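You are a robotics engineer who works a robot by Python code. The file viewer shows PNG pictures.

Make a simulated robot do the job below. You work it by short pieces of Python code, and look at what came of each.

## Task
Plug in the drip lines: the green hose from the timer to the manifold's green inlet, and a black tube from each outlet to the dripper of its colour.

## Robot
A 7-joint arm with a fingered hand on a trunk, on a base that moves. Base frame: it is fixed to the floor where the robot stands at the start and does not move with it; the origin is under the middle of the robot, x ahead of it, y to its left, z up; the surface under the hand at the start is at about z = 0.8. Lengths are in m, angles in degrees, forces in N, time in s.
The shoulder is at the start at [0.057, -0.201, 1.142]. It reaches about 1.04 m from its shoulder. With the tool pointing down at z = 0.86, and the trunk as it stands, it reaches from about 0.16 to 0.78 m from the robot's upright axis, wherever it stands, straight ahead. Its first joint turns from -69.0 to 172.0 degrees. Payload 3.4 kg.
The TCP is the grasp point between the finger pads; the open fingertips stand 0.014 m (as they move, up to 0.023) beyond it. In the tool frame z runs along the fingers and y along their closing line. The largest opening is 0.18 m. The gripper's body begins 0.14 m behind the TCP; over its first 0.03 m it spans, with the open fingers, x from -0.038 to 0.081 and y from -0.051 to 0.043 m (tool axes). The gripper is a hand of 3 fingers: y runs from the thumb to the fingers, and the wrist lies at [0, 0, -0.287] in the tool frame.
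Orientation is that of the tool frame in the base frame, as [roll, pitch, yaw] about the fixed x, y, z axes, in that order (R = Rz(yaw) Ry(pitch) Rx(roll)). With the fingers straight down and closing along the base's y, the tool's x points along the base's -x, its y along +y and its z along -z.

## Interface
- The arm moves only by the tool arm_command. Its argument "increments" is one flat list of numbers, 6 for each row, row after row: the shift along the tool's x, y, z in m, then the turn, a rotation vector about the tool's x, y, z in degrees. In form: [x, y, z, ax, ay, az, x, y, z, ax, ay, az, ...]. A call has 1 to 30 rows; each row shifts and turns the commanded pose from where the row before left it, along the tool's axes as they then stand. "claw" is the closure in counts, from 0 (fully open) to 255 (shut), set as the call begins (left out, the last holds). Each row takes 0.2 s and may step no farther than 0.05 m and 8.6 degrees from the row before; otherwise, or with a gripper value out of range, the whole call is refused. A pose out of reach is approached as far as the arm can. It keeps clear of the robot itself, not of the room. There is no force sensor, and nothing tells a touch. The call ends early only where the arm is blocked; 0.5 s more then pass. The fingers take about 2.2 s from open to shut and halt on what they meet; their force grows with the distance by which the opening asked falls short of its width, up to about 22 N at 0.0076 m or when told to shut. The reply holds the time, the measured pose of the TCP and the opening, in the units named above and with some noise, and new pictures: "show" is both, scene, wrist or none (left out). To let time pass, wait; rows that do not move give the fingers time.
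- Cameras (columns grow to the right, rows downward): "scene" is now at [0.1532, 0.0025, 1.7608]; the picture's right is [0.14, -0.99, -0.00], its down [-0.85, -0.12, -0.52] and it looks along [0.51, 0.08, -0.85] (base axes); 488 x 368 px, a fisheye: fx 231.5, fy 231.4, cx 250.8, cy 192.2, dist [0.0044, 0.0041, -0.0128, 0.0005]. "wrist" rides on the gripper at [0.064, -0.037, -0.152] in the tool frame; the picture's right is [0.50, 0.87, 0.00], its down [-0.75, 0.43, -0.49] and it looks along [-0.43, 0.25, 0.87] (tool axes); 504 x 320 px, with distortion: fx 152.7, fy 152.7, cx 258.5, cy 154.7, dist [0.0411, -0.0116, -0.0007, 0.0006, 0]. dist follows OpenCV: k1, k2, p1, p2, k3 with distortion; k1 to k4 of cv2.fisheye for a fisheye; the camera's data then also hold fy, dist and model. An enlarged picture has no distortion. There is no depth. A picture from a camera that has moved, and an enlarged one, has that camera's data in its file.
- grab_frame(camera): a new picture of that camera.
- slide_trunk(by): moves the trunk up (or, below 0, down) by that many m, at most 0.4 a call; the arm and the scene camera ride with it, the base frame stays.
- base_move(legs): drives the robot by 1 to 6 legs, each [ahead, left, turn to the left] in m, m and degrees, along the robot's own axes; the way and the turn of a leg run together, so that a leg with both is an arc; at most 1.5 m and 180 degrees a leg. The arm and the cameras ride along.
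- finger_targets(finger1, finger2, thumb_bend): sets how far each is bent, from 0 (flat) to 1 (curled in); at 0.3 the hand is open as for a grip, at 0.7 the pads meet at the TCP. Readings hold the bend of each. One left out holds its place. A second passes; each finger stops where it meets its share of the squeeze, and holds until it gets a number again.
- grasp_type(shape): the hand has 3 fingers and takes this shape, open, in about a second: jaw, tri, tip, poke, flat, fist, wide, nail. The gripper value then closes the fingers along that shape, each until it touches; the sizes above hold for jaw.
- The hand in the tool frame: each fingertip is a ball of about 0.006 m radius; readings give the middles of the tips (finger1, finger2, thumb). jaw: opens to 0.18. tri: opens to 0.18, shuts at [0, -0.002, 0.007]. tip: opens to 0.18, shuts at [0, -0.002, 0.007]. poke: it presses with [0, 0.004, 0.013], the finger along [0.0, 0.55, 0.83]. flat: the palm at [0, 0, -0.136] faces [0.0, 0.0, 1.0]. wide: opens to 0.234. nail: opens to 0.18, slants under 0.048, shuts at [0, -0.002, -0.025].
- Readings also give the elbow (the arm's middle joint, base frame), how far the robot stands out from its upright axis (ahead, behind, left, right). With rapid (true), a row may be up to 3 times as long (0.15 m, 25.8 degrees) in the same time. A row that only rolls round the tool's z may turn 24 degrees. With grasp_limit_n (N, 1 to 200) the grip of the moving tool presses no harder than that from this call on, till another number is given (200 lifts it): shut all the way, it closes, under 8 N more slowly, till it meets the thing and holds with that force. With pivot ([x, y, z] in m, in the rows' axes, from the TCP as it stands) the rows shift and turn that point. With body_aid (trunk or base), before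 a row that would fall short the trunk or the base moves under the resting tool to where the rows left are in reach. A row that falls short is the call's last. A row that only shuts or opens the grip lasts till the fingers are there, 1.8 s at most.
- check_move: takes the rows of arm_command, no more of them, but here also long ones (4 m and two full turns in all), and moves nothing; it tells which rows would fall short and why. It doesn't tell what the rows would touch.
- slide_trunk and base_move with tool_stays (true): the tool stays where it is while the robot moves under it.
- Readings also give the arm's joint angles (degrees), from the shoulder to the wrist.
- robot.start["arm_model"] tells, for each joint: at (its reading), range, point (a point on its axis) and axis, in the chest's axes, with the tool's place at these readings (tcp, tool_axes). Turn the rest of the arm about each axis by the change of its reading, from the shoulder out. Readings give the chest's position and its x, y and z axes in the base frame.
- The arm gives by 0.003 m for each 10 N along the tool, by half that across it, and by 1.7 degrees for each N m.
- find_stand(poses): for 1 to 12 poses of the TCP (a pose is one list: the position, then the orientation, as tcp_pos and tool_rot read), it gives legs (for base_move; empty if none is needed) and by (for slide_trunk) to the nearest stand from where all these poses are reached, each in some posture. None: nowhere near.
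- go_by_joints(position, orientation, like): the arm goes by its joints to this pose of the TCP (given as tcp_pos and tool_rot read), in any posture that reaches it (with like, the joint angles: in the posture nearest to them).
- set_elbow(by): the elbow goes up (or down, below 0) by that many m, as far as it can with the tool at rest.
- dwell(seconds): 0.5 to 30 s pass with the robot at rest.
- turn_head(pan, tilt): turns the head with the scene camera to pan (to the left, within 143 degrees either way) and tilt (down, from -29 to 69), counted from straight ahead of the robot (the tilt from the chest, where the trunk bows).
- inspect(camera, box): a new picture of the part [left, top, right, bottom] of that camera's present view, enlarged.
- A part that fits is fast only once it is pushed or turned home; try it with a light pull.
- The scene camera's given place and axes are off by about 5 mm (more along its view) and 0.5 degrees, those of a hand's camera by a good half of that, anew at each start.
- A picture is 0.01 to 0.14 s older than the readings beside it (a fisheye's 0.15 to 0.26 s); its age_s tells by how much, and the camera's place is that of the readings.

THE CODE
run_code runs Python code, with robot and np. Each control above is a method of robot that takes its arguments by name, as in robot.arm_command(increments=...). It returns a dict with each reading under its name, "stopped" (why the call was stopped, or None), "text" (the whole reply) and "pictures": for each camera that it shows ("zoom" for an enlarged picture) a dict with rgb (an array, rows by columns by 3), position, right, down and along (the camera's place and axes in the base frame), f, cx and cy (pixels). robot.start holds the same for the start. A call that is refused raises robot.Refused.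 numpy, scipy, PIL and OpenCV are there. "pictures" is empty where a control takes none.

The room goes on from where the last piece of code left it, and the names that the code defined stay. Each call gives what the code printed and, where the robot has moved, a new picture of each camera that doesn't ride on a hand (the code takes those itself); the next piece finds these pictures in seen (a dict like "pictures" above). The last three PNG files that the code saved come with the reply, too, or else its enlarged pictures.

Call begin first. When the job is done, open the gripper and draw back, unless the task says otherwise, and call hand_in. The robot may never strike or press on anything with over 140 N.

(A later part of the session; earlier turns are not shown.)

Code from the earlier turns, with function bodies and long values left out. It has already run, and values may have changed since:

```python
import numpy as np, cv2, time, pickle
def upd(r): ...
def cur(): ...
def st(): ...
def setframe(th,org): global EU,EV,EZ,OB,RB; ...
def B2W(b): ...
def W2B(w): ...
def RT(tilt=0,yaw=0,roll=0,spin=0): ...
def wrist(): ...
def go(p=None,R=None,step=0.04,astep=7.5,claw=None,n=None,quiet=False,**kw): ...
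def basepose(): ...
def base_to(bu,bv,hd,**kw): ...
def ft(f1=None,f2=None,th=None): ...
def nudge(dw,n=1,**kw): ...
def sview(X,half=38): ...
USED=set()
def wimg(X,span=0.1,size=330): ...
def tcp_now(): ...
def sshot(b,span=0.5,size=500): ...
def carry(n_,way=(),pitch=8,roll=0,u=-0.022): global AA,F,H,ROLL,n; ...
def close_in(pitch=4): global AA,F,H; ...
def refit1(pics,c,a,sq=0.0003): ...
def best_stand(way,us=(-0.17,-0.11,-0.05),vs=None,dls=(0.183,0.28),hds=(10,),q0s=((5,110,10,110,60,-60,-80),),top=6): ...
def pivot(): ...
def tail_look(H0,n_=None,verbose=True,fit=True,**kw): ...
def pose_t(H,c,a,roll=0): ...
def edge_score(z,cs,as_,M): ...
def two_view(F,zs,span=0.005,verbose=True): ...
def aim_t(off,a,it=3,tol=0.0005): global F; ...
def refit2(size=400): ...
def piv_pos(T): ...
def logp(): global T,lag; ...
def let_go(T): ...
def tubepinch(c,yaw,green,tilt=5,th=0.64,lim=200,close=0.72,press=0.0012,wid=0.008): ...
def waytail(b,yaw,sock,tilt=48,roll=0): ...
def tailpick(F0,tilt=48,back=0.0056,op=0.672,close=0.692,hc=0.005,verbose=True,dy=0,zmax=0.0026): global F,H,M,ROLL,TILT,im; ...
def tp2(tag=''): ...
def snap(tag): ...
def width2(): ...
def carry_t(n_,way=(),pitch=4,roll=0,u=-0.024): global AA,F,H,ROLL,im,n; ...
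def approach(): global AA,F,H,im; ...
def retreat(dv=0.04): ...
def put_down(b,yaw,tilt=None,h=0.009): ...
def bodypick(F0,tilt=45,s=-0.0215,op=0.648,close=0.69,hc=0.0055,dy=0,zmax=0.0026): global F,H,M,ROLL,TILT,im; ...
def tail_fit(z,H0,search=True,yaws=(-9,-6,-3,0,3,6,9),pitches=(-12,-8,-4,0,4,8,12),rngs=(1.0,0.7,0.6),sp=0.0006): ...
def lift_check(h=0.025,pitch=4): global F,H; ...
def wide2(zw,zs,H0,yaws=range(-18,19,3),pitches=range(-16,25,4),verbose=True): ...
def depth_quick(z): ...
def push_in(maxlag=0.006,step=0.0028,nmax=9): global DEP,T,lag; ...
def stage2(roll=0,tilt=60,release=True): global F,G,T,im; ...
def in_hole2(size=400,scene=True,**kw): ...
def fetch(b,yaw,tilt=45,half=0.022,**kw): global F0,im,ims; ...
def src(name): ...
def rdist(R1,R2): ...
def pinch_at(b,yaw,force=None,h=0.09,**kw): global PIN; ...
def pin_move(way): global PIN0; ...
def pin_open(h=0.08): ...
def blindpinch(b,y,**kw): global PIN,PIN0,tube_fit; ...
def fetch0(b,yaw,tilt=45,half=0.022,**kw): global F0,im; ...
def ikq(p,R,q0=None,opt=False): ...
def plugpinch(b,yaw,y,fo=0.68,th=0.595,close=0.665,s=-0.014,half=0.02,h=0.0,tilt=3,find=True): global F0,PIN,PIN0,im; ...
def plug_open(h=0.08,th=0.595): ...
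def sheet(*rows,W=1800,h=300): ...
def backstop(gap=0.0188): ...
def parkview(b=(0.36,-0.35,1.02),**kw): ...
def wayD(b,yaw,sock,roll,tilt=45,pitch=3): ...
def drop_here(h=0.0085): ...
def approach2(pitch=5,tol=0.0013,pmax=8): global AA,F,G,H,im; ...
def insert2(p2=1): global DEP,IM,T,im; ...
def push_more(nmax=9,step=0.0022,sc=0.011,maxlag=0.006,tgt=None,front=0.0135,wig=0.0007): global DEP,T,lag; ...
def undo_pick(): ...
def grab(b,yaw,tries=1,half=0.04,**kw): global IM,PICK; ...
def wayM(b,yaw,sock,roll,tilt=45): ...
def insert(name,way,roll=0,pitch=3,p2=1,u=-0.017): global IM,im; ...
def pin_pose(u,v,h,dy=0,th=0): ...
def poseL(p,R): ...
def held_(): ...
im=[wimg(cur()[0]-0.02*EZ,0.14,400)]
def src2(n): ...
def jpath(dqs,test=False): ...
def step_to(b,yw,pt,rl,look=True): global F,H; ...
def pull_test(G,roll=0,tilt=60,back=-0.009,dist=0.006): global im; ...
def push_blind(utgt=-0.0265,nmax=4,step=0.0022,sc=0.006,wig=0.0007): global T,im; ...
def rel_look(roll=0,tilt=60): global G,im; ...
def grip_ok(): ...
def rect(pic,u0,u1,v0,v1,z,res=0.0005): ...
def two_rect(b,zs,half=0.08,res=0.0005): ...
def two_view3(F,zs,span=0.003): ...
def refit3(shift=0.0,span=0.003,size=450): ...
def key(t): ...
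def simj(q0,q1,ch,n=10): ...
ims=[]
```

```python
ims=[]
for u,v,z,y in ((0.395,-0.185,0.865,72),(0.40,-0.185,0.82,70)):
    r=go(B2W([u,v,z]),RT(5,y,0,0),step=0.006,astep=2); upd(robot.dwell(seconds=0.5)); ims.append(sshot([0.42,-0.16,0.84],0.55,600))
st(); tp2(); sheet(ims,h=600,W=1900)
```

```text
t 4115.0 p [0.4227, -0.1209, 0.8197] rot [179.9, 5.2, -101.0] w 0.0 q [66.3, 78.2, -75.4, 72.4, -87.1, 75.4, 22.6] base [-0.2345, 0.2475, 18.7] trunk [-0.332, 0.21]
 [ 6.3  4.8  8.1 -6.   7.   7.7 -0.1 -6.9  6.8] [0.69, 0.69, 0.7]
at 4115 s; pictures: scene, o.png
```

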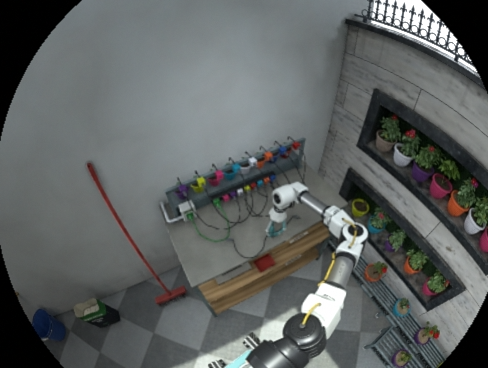

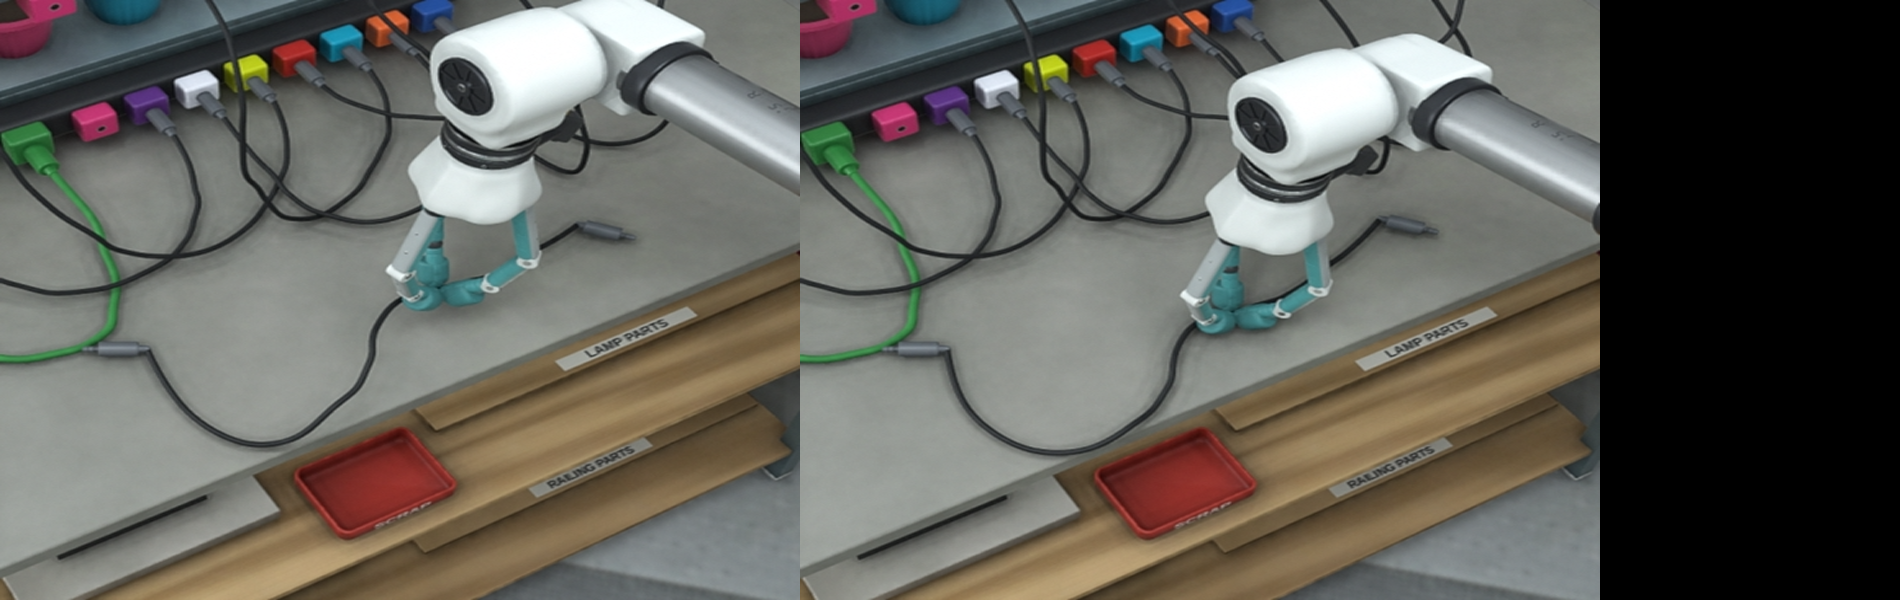

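```python
nudge(-0.003*EZ); ft(None,None,0.63); upd(robot.dwell(seconds=0.5)); nudge(0.02*EZ,2); nudge(0.10*EZ,3)
r=go(B2W([0.38,-0.35,0.93]),RT(5,70,0,0),step=0.04); st()
w=wrist(); 
z=sview(B2W([0.45,-0.12,0.80]),half=50)
a=rect(z,0.30,0.60,-0.5,0.15,0.806,res=0.0006); b=rect(w,0.30,0.60,-0.5,-0.15,0.806,res=0.0006); sheet([np.asarray(a),np.asarray(b)],h=500,W=1900)
```

```text
t 4120.5 p [0.4297, -0.2859, 0.9303] rot [-180.0, 4.9, -101.1] w 0.0106 q [73.6, 81.9, -66.8, 51.6, -90.1, 91.4, -0.8] base [-0.2345, 0.2475, 18.7] trunk [-0.332, 0.21]
at 4120 s; pictures: scene, o.png
```

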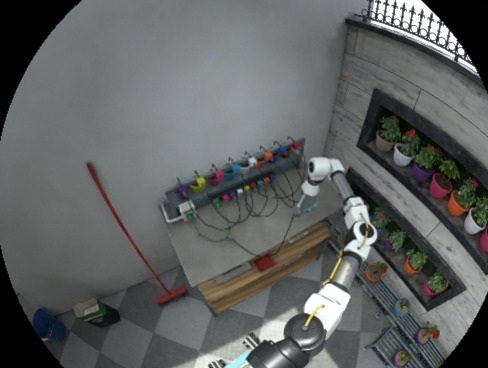

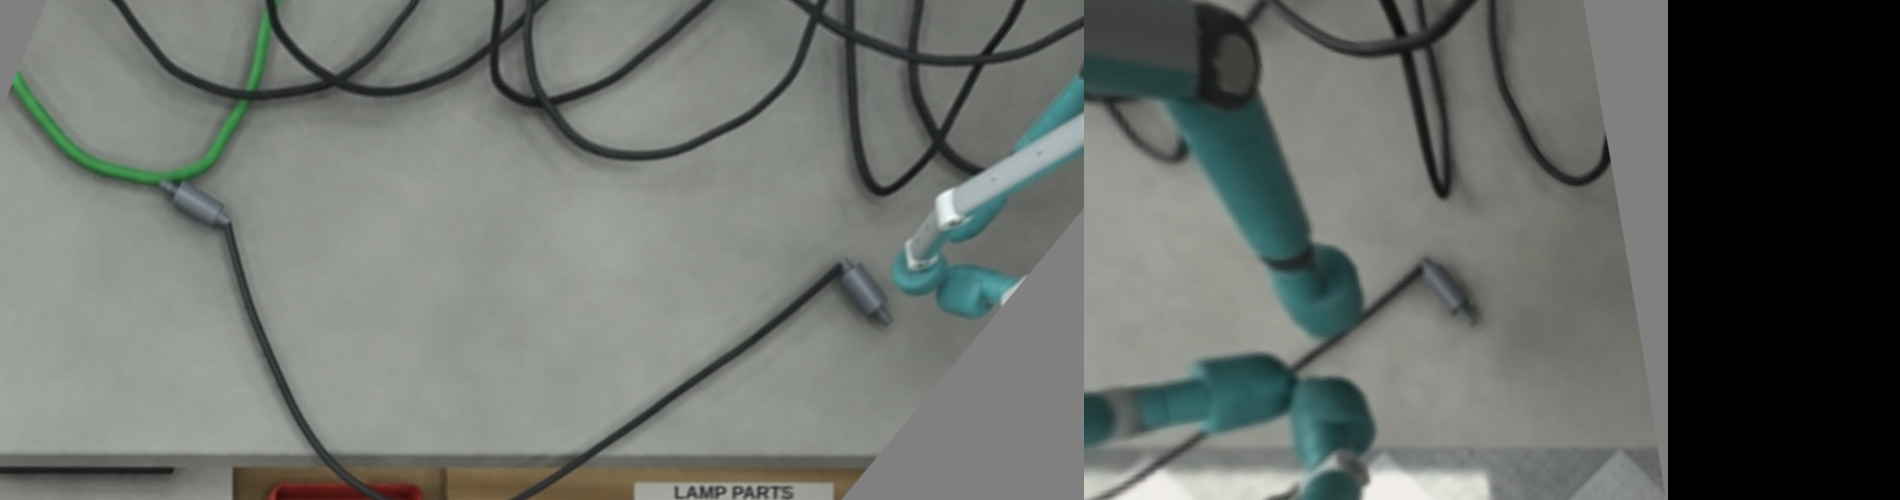

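```python
for b,yw in (((0.395,-0.48),-85),((0.40,-0.42),-70)):
    w_=wayM(b,yw,'Mpink',-10); print(b); best_stand(w_,vs=(0.22,0.28,0.34,0.40),top=5)
print([ (W2B(p).round(2)) for p,R in w_])
```

```text
(0.395, -0.48)
37 (-0.11, 0.34, 10, 0.28) elbow v -0.23 [ 24.  98. -50.  91.  49. -68. -67.] [ 22.  94. -52.  88.  45. -66. -65.] [  41.   68.  -47.  100.   33.  -56. -135.]
33 (-0.11, 0.4, 10, 0.28) elbow v -0.17 [ 26.  95. -50.  79.  50. -63. -76.] [ 24.  91. -52.  76.  47. -60. -74.] [  41.   72.  -47.   96.   39.  -49. -139.]
32 (-0.05, 0.4, 10, 0.28) elbow v -0.17 [ 31. 105. -67.  90.  51. -56. -68.] [ 30. 101. -70.  87.  47. -53. -64.] [  36.   84.  -52.  107.   34.  -44. -126.]
32 (-0.11, 0.28, 10, 0.28) elbow v -0.29 [ 20. 100. -47. 101.  48. -74. -60.] [ 19.  95. -48.  98.  44. -72. -58.] [  42.   62.  -47.  103.   28.  -63. -132.]
31 (-0.17, 0.28, 10, 0.28) elbow v -0.28 [ 30.  84. -41.  89.  40. -84. -73.] [ 28.  81. -43.  86.  38. -80. -71.] [  53.   56.  -53.   90.   31.  -60. -137.]
(0.4, -0.42)
38 (-0.11, 0.34, 10, 0.28) elbow v -0.23 [ 32. 106. -64. 106.  41. -59. -65.] [ 30. 101. -67. 103.  36. -57. -61.] [  46.   69.  -53.  100.   33.  -54. -132.]
35 (-0.11, 0.4, 10, 0.28) elbow v -0.17 [ 32. 105. -66.  96.  44. -52. -72.] [ 31. 100. -69.  93.  39. -50. -67.] [  45.   74.  -53.   96.   39.  -47. -137.]
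32 (-0.05, 0.4, 10, 0.28) elbow v -0.17 [ 37. 112. -77. 104.  39. -47. -64.] [ 37. 108. -81. 101.  33. -46. -59.] [  41.   84.  -57.  107.   34.  -43. -125.]
32 (-0.17, 0.28, 10, 0.28) elbow v -0.29 [ 20.  95. -42. 105.  41. -72. -68.] [ 18.  91. -43. 102.  36. -71. -66.] [  50.   54.  -48.   90.   30.  -62. -140.]
30 (-0.11, 0.4, 10, 0.183) elbow v -0.16 [ 56. 115. -70. 104.  51. -57. -83.] [ 56. 113. -76. 103.  46. -54. -77.] [  57.   85.  -50.  108.   48.  -53. -138.]
[array([ 0.4 , -0.42,  0.87]), array([ 0.4 , -0.42,  0.82]), array([ 0.6 , -0.24,  0.86]), array([ 0.65, -0.07,  0.85]), array([ 0.68, -0.07,  0.85]), array([ 0.66, -0.07,  0.85])]
at 4120 s; pictures: none, as the robot has not moved
```

```python
nudge(0.05*EZ,2); base_to(-0.13,0.20,10,tool_stays=True); upd(robot.dwell(seconds=3)); st()
P=plugpinch((0.425,-0.369),-143,37,close=0.68); print(P); st()
sheet(im+[sshot([0.42,-0.36,0.84],0.3,300)],h=300,W=1900)
```

```text
base [-0.1297  0.2007 10.43  ]
t 4128.6 p [0.4257, -0.2869, 0.9817] rot [-179.9, 4.8, -101.1] w 0.0106 q [73.7, 94.4, -66.1, 79.9, -85.2, 93.4, 16.1] base [-0.1593, 0.1785, 19.3] trunk [-0.331, 0.212]
plug [ 0.427  -0.3708  0.8077] -142 sc 1.96 [57]
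z 0.0 0.0
width 21.9 [  9.9   7.9   7.9  -8.6   8.2   8.3  -0.6 -13.8   9.2] [0.67, 0.67, 0.68]
(array([ 0.4718, -0.2933,  0.8086]), np.float64(-141.83249510347818))
t 4135.6 p [0.4694, -0.2917, 0.8167] rot [179.8, 3.4, -133.0] w 0.0084 q [60.7, 85.9, -74.0, 70.0, -84.2, 71.8, 44.6] base [-0.1592, 0.1784, 19.3] trunk [-0.331, 0.212]
at 4136 s; pictures: scene, o.png
```

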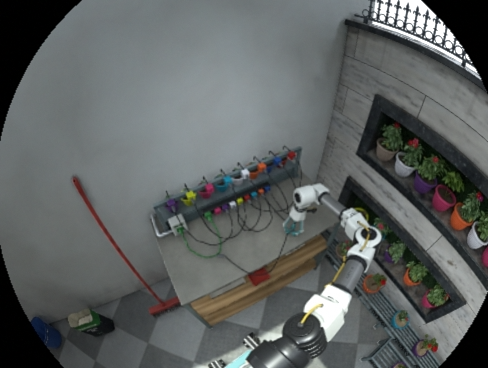

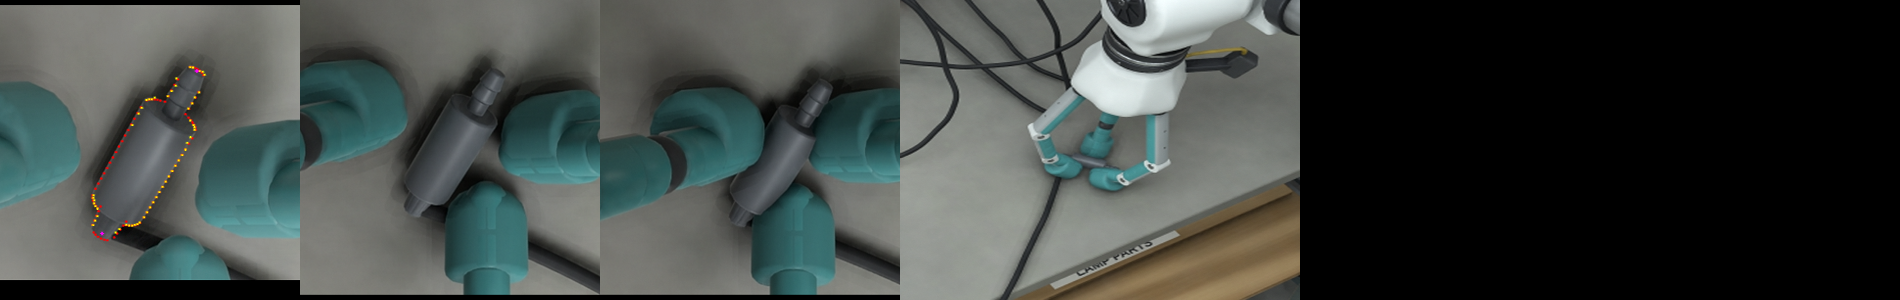

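```python
pin_move([(0.41,-0.385,0.01,10),(0.395,-0.43,0.012,40),(0.395,-0.48,0.012,58)]); upd(robot.dwell(seconds=0.5))
a=sshot([0.42,-0.24,0.82],0.6,700); b=wimg(cur()[0],0.14,700); sheet([a,b],h=600,W=1900)
```

```text
True width 21.6
True width 21.6
True width 21.6
at 4140 s; pictures: scene, o.png
```

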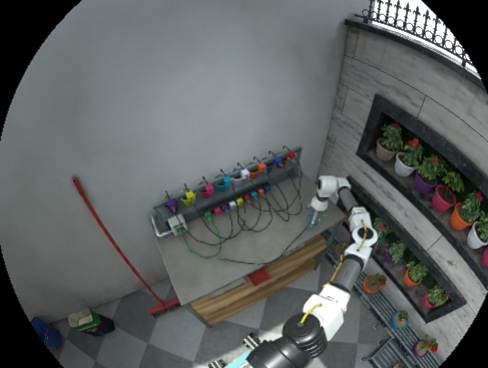

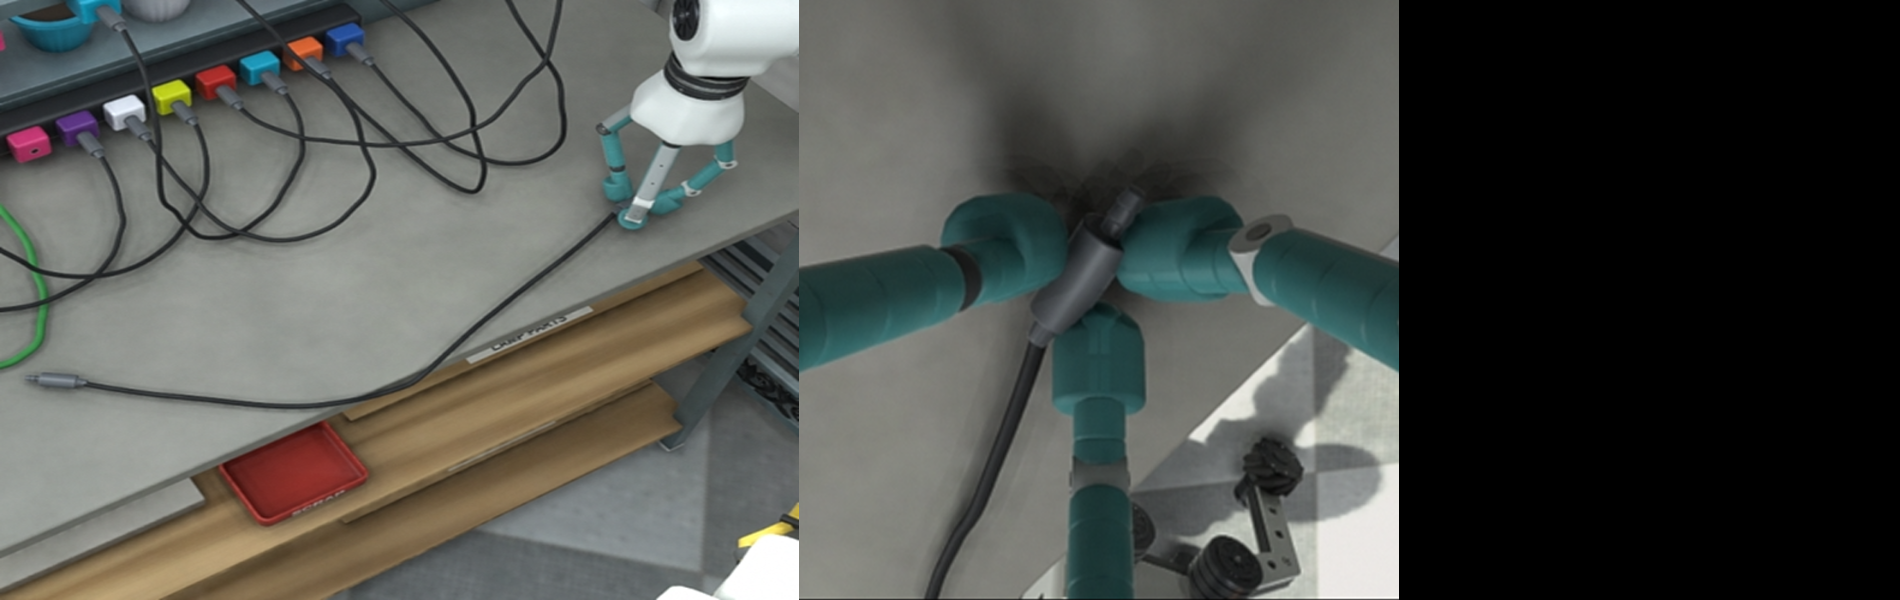

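```python
pin_move([(0.392,-0.51,0.01,62),(0.392,-0.51,0.0005,62)]); plug_open(0.10); upd(robot.dwell(seconds=1))
w=wrist(); z=sview(B2W([0.45,-0.24,0.80]),half=56)
a=rect(z,0.30,0.60,-0.62,0.1,0.806,res=0.0006); b=rect(w,0.30,0.60,-0.62,-0.27,0.806,res=0.0006); sheet([np.asarray(a),np.asarray(b)],h=500,W=1900)
w_=wayM((0.392,-0.51),-80,'Mpink',-10); best_stand(w_,us=(-0.13,-0.09),vs=(0.26,0.30,0.34,0.38),dls=(0.24,0.28,0.32),top=5)
```

```text
True width 21.6
True width 21.6
41 (-0.09, 0.34, 10, 0.32) elbow v -0.23 [ 25.  97. -60.  87.  45. -57. -68.] [ 23.  92. -62.  83.  42. -55. -65.] [  41.   68.  -57.   97.   29.  -50. -129.]
41 (-0.09, 0.38, 10, 0.32) elbow v -0.19 [ 25.  95. -60.  79.  48. -53. -74.] [ 23.  90. -62.  75.  44. -51. -71.] [  41.   71.  -57.   95.   32.  -46. -131.]
39 (-0.13, 0.3, 10, 0.32) elbow v -0.27 [ 22.  91. -50.  87.  43. -66. -70.] [ 20.  86. -51.  83.  39. -64. -68.] [  45.   59.  -55.   91.   28.  -55. -133.]
39 (-0.09, 0.3, 10, 0.32) elbow v -0.27 [ 24.  98. -60.  94.  44. -62. -63.] [ 22.  94. -62.  90.  40. -60. -60.] [  42.   65.  -57.  100.   26.  -55. -126.]
38 (-0.13, 0.26, 10, 0.32) elbow v -0.31 [ 20.  91. -48.  94.  41. -71. -66.] [ 19.  87. -50.  90.  38. -69. -64.] [  46.   55.  -55.   93.   25.  -59. -131.]
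at 4147 s; pictures: scene, o.png
```

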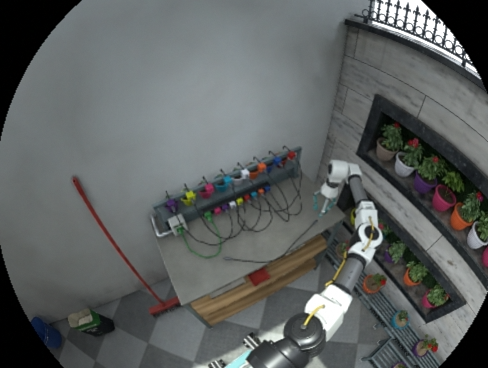

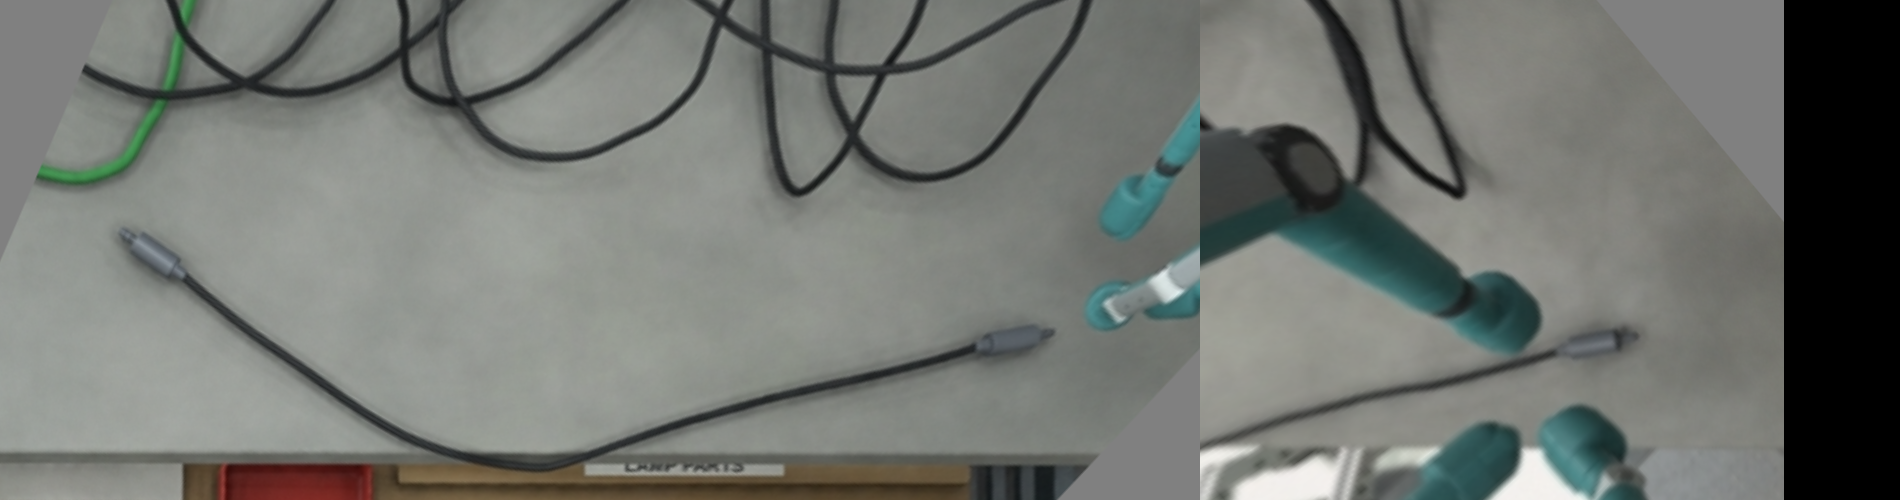

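```python
w_=wayM((0.447,0.007),55,'Mpink',-10); best_stand(w_,us=(-0.17,-0.13,-0.09),vs=(0.30,0.36,0.42,0.46),dls=(0.2,0.28),top=6)
w_=wayD((0.40,-0.43),-75,'Dpink',10,tilt=50); best_stand(w_,us=(-0.17,-0.13,-0.09),vs=(0.30,0.36,0.42,0.46),dls=(0.2,0.28),top=6)
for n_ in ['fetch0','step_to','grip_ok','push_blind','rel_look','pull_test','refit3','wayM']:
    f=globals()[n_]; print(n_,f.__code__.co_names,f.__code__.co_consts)
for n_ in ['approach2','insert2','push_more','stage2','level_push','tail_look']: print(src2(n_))
```

```text
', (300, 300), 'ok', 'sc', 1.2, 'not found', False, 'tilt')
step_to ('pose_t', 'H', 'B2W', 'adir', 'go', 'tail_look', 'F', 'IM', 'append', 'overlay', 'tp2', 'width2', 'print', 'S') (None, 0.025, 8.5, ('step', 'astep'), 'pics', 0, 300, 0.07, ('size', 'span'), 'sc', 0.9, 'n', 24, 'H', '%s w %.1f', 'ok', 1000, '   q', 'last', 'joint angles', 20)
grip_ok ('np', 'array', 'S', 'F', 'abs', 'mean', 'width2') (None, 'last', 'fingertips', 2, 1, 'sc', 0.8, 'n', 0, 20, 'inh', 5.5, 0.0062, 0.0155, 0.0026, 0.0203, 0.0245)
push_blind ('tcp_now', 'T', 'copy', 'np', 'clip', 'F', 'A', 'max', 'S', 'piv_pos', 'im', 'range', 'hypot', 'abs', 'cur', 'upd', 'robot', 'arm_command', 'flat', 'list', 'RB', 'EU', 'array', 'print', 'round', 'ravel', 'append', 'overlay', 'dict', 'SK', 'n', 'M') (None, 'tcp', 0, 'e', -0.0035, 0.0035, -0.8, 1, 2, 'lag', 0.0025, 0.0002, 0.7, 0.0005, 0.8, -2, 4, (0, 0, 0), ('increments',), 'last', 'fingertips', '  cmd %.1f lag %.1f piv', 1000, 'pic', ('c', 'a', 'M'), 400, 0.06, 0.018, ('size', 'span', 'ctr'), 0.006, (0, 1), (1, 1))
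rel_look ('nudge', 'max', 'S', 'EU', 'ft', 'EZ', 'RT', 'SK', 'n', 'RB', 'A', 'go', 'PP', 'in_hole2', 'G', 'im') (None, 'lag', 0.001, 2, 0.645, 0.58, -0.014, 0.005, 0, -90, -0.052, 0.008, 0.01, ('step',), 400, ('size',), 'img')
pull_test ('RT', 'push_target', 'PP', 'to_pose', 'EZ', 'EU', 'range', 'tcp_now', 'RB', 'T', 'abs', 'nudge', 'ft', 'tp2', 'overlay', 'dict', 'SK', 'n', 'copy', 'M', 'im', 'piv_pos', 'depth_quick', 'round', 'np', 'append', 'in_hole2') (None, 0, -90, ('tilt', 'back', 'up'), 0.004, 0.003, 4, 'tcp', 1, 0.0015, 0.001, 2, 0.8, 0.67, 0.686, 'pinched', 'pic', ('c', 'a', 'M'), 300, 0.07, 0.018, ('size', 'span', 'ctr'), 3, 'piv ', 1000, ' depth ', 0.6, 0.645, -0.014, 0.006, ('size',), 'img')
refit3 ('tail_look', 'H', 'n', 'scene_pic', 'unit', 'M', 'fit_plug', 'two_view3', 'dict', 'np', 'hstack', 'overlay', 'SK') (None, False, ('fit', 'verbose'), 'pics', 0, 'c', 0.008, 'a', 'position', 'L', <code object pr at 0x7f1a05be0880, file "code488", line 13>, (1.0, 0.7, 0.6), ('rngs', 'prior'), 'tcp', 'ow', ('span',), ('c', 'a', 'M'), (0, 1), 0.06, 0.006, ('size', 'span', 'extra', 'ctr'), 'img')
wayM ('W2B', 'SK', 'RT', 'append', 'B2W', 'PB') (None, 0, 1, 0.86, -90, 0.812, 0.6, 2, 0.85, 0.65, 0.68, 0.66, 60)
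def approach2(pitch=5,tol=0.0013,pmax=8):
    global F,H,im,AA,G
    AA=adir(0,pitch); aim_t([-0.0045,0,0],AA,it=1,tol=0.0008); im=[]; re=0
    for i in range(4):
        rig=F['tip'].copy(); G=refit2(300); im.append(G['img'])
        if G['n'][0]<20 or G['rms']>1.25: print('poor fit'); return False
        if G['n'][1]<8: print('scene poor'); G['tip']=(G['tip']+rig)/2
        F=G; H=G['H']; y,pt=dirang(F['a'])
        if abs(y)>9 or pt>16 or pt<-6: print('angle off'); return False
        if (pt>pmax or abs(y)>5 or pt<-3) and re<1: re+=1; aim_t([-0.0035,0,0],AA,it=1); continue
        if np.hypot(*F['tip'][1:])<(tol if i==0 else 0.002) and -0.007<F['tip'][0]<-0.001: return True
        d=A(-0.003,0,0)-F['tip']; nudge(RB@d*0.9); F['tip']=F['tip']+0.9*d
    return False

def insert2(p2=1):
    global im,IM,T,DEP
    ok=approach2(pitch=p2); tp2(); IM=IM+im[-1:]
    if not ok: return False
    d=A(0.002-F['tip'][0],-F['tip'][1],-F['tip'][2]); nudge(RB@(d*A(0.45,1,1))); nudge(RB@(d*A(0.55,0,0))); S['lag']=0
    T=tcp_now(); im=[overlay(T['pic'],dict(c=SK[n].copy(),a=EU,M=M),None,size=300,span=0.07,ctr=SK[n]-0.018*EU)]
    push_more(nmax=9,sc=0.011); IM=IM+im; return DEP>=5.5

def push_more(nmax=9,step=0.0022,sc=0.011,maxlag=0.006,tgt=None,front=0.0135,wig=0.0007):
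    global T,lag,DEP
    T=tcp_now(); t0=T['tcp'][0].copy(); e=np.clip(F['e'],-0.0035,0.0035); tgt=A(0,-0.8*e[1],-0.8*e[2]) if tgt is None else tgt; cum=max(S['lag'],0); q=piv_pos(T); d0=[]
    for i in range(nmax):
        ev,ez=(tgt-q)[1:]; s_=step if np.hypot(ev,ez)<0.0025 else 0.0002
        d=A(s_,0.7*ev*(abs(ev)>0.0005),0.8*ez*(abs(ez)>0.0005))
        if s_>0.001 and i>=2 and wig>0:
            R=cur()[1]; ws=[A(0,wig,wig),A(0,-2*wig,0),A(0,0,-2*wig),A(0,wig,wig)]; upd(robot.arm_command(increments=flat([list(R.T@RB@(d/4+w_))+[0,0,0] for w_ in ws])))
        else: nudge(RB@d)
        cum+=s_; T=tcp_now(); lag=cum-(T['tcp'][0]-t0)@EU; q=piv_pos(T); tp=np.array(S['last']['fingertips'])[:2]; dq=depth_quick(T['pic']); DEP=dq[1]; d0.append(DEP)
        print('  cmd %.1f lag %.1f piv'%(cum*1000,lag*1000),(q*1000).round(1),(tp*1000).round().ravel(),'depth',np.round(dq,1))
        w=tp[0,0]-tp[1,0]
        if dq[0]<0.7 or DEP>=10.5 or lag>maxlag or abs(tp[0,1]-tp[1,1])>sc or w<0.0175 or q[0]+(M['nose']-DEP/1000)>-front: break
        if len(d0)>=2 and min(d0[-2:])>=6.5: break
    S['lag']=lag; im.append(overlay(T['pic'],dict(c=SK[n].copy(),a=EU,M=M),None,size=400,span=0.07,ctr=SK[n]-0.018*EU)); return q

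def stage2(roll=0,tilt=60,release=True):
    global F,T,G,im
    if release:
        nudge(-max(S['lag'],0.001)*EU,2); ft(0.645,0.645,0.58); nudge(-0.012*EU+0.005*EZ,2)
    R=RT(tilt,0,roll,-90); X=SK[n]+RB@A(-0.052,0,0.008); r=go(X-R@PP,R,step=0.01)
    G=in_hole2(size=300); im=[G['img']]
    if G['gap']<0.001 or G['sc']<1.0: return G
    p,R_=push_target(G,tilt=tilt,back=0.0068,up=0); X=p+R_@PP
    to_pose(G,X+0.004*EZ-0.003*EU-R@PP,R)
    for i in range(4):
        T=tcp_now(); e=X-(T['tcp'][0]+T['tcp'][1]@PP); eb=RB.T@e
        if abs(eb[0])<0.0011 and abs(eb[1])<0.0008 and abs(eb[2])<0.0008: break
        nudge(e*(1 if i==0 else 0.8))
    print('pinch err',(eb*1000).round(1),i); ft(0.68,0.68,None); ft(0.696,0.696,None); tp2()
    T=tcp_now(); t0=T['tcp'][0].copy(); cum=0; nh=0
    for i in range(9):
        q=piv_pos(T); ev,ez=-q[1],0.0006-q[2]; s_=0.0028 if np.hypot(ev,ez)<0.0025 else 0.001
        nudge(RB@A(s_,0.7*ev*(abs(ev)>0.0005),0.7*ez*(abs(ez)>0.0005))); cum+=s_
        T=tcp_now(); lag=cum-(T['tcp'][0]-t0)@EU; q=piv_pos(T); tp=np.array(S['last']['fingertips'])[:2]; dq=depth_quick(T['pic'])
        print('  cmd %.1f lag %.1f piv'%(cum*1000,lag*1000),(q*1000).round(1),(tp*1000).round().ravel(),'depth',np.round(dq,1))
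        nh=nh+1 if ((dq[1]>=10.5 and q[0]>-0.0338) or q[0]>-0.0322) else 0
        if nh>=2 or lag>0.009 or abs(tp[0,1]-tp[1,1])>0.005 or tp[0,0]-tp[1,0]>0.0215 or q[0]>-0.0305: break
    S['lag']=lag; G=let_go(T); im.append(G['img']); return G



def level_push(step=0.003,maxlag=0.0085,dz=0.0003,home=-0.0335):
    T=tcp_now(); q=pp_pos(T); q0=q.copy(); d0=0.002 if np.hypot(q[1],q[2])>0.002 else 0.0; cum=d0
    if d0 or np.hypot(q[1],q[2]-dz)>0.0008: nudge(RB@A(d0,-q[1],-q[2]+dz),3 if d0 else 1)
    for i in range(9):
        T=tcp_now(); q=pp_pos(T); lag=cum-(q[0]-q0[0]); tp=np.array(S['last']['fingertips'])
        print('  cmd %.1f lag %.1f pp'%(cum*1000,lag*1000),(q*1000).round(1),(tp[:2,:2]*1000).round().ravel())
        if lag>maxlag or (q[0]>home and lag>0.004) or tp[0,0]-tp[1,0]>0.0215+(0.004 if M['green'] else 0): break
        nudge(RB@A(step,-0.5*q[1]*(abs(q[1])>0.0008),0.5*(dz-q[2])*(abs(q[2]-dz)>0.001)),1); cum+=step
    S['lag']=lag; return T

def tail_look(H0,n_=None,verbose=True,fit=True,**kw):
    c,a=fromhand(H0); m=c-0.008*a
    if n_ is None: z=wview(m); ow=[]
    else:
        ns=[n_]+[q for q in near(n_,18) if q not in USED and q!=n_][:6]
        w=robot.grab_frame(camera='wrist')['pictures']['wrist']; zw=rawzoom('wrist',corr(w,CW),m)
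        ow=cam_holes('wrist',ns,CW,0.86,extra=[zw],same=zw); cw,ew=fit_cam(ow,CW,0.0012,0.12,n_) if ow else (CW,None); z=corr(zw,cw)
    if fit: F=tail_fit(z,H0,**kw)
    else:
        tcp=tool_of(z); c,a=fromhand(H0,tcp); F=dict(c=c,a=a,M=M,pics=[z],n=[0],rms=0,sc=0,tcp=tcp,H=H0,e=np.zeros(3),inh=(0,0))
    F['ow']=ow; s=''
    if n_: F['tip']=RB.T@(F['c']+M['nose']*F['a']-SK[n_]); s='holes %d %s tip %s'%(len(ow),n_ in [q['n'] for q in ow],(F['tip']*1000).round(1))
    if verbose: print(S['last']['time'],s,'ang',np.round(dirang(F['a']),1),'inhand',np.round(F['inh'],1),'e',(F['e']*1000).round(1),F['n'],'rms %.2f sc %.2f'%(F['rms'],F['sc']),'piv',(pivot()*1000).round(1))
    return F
at 4147 s; pictures: none, as the robot has not moved
```

```python
w_=wayM((0.447,0.007),55,'Mpink',-10); best_stand(w_,us=(-0.17,-0.13,-0.09),vs=(0.30,0.36,0.42,0.46),dls=(0.2,0.28),top=6)
print()
w_=wayD((0.40,-0.43),-75,'Dpink',10,tilt=50); best_stand(w_,us=(-0.17,-0.13,-0.09),vs=(0.30,0.36,0.42,0.46),dls=(0.2,0.28),top=6)
f=fetch0; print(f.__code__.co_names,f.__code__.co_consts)
print(USED)
```

```text
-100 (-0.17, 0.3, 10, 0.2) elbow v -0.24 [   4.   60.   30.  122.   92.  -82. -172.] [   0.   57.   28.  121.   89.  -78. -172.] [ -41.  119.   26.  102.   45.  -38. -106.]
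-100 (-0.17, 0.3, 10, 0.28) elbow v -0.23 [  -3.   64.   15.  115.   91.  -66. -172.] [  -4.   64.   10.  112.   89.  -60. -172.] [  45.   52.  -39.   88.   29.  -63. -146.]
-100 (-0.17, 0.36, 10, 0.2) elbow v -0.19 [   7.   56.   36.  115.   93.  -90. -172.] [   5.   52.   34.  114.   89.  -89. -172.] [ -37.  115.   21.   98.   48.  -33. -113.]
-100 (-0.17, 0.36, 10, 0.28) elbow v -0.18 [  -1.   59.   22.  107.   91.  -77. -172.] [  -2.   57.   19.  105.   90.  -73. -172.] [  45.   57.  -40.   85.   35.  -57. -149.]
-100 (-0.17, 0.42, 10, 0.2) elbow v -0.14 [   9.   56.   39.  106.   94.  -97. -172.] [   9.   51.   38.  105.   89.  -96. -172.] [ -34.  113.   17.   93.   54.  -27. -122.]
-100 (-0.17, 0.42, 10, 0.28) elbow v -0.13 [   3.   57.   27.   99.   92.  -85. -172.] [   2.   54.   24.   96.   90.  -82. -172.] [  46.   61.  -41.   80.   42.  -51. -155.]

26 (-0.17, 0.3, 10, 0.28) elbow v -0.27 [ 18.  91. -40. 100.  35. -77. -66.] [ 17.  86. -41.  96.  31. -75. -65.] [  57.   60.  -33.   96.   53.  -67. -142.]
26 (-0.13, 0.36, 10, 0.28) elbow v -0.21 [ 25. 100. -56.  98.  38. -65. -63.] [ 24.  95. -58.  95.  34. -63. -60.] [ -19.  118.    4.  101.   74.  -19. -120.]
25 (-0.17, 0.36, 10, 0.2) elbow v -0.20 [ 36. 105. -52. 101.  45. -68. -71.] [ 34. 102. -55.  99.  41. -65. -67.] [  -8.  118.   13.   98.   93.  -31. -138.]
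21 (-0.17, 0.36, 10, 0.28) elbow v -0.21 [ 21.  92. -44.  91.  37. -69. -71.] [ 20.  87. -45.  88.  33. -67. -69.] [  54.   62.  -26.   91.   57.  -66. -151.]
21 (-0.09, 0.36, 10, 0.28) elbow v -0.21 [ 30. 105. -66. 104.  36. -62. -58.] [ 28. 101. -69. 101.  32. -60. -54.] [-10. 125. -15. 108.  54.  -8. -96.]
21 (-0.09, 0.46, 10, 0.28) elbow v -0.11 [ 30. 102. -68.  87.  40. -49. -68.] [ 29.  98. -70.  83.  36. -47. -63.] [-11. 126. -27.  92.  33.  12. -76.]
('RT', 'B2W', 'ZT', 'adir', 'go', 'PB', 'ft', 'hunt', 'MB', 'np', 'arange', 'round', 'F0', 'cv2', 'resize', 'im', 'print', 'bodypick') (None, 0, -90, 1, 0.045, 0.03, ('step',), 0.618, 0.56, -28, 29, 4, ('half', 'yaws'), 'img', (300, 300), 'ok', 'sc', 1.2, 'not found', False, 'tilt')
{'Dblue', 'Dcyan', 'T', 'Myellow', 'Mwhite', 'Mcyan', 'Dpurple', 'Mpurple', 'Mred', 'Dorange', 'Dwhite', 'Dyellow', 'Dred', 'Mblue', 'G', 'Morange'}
at 4147 s; pictures: none, as the robot has not moved
```

```python
w_=wayM((0.447,0.007),55,'Mpink',-10)
for q0 in ((60,70,-60,90,-90,80,0),(10,100,10,110,-90,80,0)):
    best_stand(w_,us=(-0.17,-0.13,-0.09),vs=(0.30,0.36,0.42,0.46),dls=(0.2,0.28),top=6,q0s=(q0,)); print()
w_=wayD((0.40,-0.43),-75,'Dpink',10,tilt=50)
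for q0 in ((60,90,-60,90,-130,70,100),):
    best_stand(w_,us=(-0.17,-0.13,-0.09),vs=(0.30,0.36,0.42,0.46),dls=(0.2,0.28,0.36),top=6,q0s=(q0,)); print()
```

```text
52 (-0.17, 0.46, 10, 0.28) elbow v -0.11 [ 39.  93. -61.  74. -28.  55. -93.] [ 37.  90. -64.  72. -25.  52. -98.] [  69.   67.  -68.   55. -104.   37.   -4.]
45 (-0.17, 0.46, 10, 0.2) elbow v -0.11 [ 56. 102. -67.  82. -29.  59. -88.] [ 56. 100. -73.  81. -26.  55. -93.] [  69.   75.  -50.   67. -110.   49.   -2.]
41 (-0.17, 0.42, 10, 0.2) elbow v -0.15 [ 58. 103. -67.  88. -32.  55. -83.] [ 58. 101. -73.  88. -29.  50. -88.] [  69.   74.  -49.   73. -115.   52.    6.]
40 (-0.13, 0.46, 10, 0.28) elbow v -0.11 [ 44.  99. -73.  82. -22.  51. -98.] [  43.   96.  -77.   81.  -18.   48. -104.] [  63.   74.  -64.   66. -108.   38.    2.]
39 (-0.13, 0.46, 10, 0.2) elbow v -0.11 [ 63. 108. -76.  88. -27.  58. -90.] [ 63. 106. -82.  88. -25.  53. -95.] [  57.   81.  -42.   76. -109.   48.    3.]
36 (-0.13, 0.42, 10, 0.2) elbow v -0.15 [ 65. 108. -76.  95. -31.  53. -85.] [ 65. 106. -83.  94. -28.  49. -90.] [  59.   79.  -43.   82. -115.   52.   10.]

45 (-0.17, 0.46, 10, 0.28) elbow v -0.10 [ -9.  75.  11.  70. -58.  69. -79.] [ -4.  72.   4.  67. -58.  67. -83.] [  50.   61.  -31.   56. -119.   47.   -9.]
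40 (-0.13, 0.46, 10, 0.28) elbow v -0.09 [-18.  68.  30.  76. -68.  75. -75.] [-16.  65.  24.  74. -68.  72. -79.] [  37.   65.  -19.   67. -122.   49.   -5.]
36 (-0.09, 0.46, 10, 0.28) elbow v -0.09 [-24.  62.  40.  82. -72.  79. -73.] [-23.  59.  35.  79. -73.  76. -78.] [  23.   68.   -9.   76. -122.   50.   -1.]
36 (-0.17, 0.42, 10, 0.28) elbow v -0.14 [ -9.  74.  13.  77. -62.  67. -73.] [ -6.  71.   7.  74. -63.  64. -77.] [  48.   60.  -29.   62. -126.   50.   -2.]
33 (-0.13, 0.42, 10, 0.2) elbow v -0.14 [-20.  66.  48.  90. -71.  82. -62.] [-20.  63.  43.  89. -72.  78. -66.] [-29. 107.  23.  81. -98.  32.  19.]
32 (-0.13, 0.42, 10, 0.28) elbow v -0.13 [-18.  66.  29.  83. -71.  72. -69.] [-16.  64.  24.  80. -71.  69. -74.] [  36.   63.  -18.   73. -128.   53.    1.]

35 (-0.17, 0.46, 10, 0.2) elbow v -0.10 [  35.   99.  -36.   63. -123.   57.   70.] [  34.   96.  -39.   62. -126.   54.   74.] [  70.   67.  -15.   61. -109.   74.   -7.]
34 (-0.17, 0.42, 10, 0.2) elbow v -0.14 [  31.  102.  -36.   72. -123.   60.   78.] [  30.   99.  -38.   71. -127.   57.   82.] [-16. 111.  19.  69. -55.  39.  -6.]
33 (-0.17, 0.36, 10, 0.2) elbow v -0.20 [  28.  105.  -34.   83. -125.   65.   88.] [  26.  102.  -35.   82. -129.   64.   91.] [-16. 114.  20.  76. -63.  37.   7.]
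33 (-0.13, 0.46, 10, 0.28) elbow v -0.11 [  38.   94.  -51.   63. -129.   54.   77.] [  37.   90.  -53.   60. -131.   50.   81.] [ 55.  75. -29.  66. -94.  57.  -5.]
31 (-0.17, 0.46, 10, 0.28) elbow v -0.11 [  59.   87.  -63.   55. -133.   56.   71.] [  55.   83.  -65.   51. -133.   52.   75.] [ 74.  71. -51.  56. -89.  54.  -9.]
30 (-0.17, 0.3, 10, 0.2) elbow v -0.25 [  24.  107.  -29.   92. -126.   72.   95.] [  22.  102.  -30.   92. -130.   71.   99.] [-18. 117.  24.  81. -71.  36.  20.]
at 4147 s; pictures: none, as the robot has not moved
```

```python
r=go(B2W([0.39,-0.48,0.98]),cur()[1],step=0.03); r=go(B2W([0.38,-0.24,1.02]),RT(5,125,0,0),step=0.04); st()
base_to(-0.15,0.44,10); upd(robot.slide_trunk(by=-0.085)); upd(robot.dwell(seconds=3)); st(); print(W2B(cur()[0]),basepose())
r=go(B2W([0.425,-0.02,0.90]),RT(45,55,0,-90),step=0.04); st()
a=sshot([0.55,-0.05,0.85],0.5,600); sheet([a],h=600,W=900)
```

```text
t 4149.7 p [0.4139, -0.1804, 1.018] rot [-179.8, 5.0, -46.4] w 0.0231 q [72.6, 86.0, -57.0, 88.4, -87.4, 104.7, -22.0] base [-0.1593, 0.1784, 19.3] trunk [-0.331, 0.212]
base [-0.1483  0.4354 10.23  ]
t 4158.3 p [0.3594, 0.0544, 0.9335] rot [-179.9, 5.0, -46.0] w 0.0231 q [53.8, 89.8, -35.0, 92.1, -85.2, 103.6, -21.6] base [-0.2136, 0.4069, 19.1] trunk [-0.25, 0.293]
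[ 0.3635 -0.0017  0.9335] [-0.1483  0.435  10.23  ]
t 4161.1 p [0.424, 0.0468, 0.8987] rot [-135.1, -0.3, -26.0] w 0.0231 q [62.7, 105.1, -78.7, 86.7, -30.7, 56.8, -88.3] base [-0.2136, 0.4069, 19.1] trunk [-0.25, 0.293]
at 4161 s; pictures: scene, o.png
```

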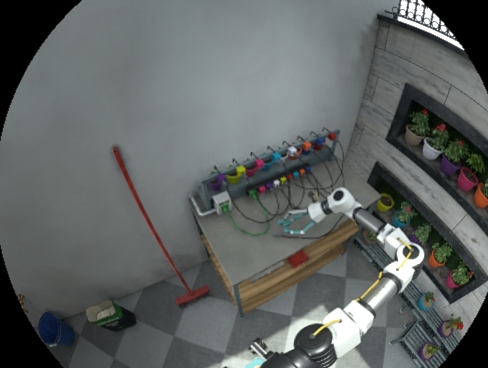

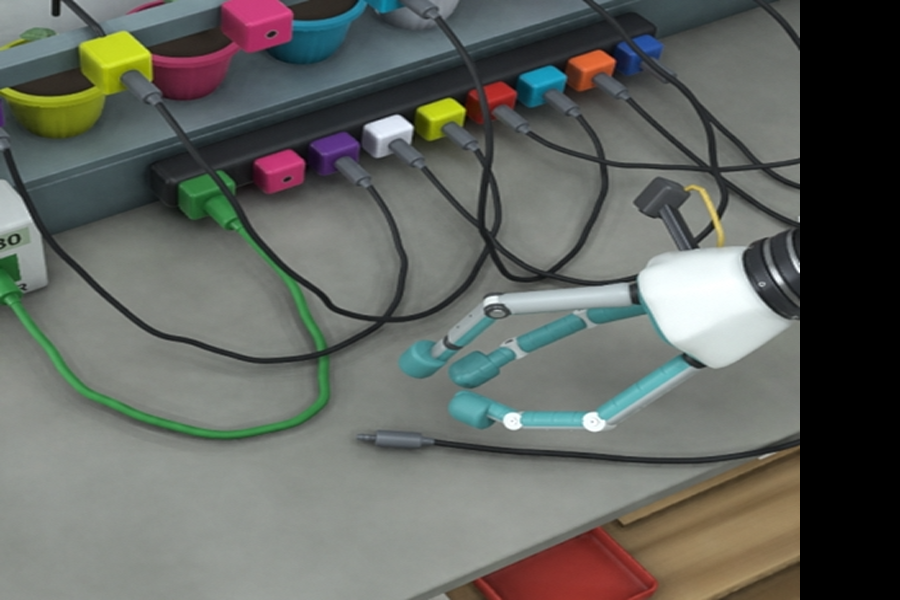

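```python
IM=[]
ok=grab((0.447,0.007),55,tries=3,tilt=45,s=-0.021,th=0.56,half=0.025); print(ok); st()
sheet(IM,h=400,W=1900)
```

```text
hunt [0.456 0.018 0.809] 55 1.7
bodypick err mm: s 1.6 y 0.1 z 1.9 [65] plug z 6.0 [[0.0171, 0.0095, 0.0071], [-0.0169, 0.0093, 0.0073]]
   now s 0.2 y -0.6 z 2.6 [[0.0167, 0.0096, 0.0068], [-0.0171, 0.0095, 0.0076]]
   now s -0.1 y -0.6 z -0.9 [[0.0156, 0.0071, 0.0058], [-0.0173, 0.0072, 0.0061]]
a [ 12.    6.9   7.5 -11.3   6.6   8.3   0.  -38.5   7. ] [0.67, 0.67, 0.56]
b z 818.4 [ 10.6   6.1   7.8 -11.4   7.2   7.8   0.  -38.5   7. ] [0.67, 0.67, 0.56]
4172.4  ang [59.  3.] inhand [ 4.4 46.6] e [-4.2 -0.5 -0.9] [46] rms 0.65 sc 1.70 piv [-0.3 11.6  9. ]
width 21.0 [ 10.2  11.2   9.8 -10.8  12.1   8.1   0.  -38.5   7. ] [0.66, 0.66, 0.56]
True
t 4172.4 p [0.4391, 0.0662, 0.8264] rot [-130.4, 0.2, -26.6] w 0.0353 q [61.4, 99.7, -89.1, 85.5, -17.1, 48.5, -102.6] base [-0.2136, 0.4068, 19.1] trunk [-0.25, 0.293]
at 4172 s; pictures: scene, o.png
```

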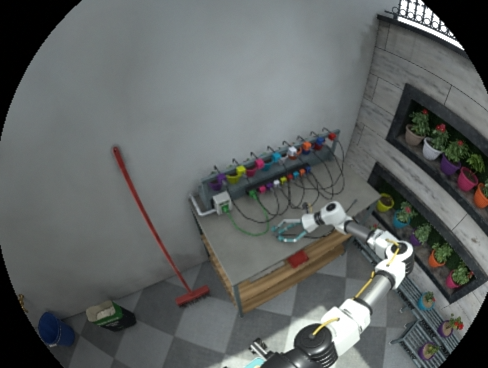

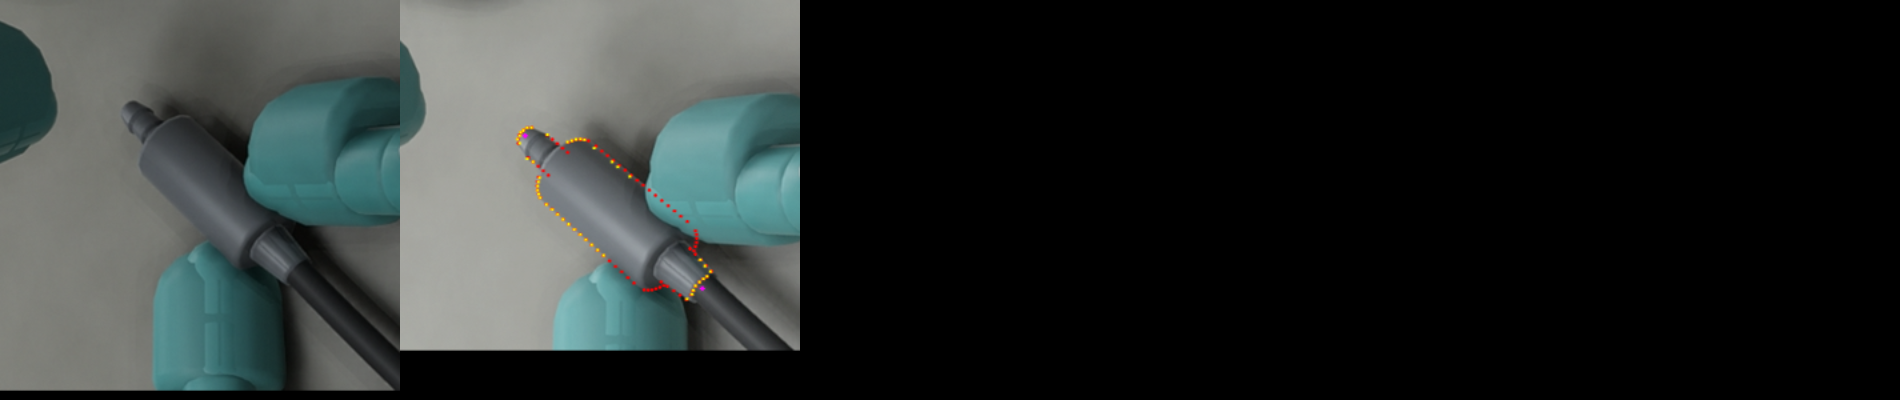

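```python
IM=[]
step_to([0.46,0.0,0.88],52,8,0)
step_to([0.50,-0.04,0.95],38,12,0)
IM.append(sshot([0.5,-0.2,0.88],0.55,300))
step_to([0.575,-0.06,0.96],20,10,-6)
a=sshot([0.5,-0.2,0.88],0.55,600)
sheet(IM,[a],h=400,W=1900)
```

```text
4173.6  ang [52.6  9.5] inhand [ 4.9 45.3] e [-4.5 -0.8 -0.5] [42] rms 0.62 sc 1.82 piv [-0.3 11.6  9. ]
True w 21.0 [ 10.2  11.2   9.8 -10.8  12.1   8.1   0.  -38.5   7. ] [0.66, 0.66, 0.56]
   q [63.2, 106.3, -87.8, 90.7, -11.8, 46.6, -99.9]
4174.9  ang [38.  13.5] inhand [ 5.  43.6] e [-4.7 -0.9 -0.4] [54] rms 0.83 sc 1.91 piv [-0.3 11.6  9. ]
True w 21.0 [ 10.2  11.2   9.8 -10.8  12.1   8.1   0.  -38.5   7. ] [0.66, 0.66, 0.56]
   q [63.6, 109.6, -81.1, 93.5, -14.6, 37.0, -84.4]
4176.5  ang [20.5 11.4] inhand [ 5.3 42.4] e [-5.  -1.2 -0. ] [56] rms 0.53 sc 2.06 piv [-0.3 11.6  9. ]
True w 21.0 [ 10.2  11.2   9.8 -10.8  12.1   8.1   0.  -38.5   7. ] [0.66, 0.66, 0.56]
   q [34.8, 110.8, -54.1, 97.4, -33.3, 13.0, -52.0]
at 4177 s; pictures: scene, o.png
```

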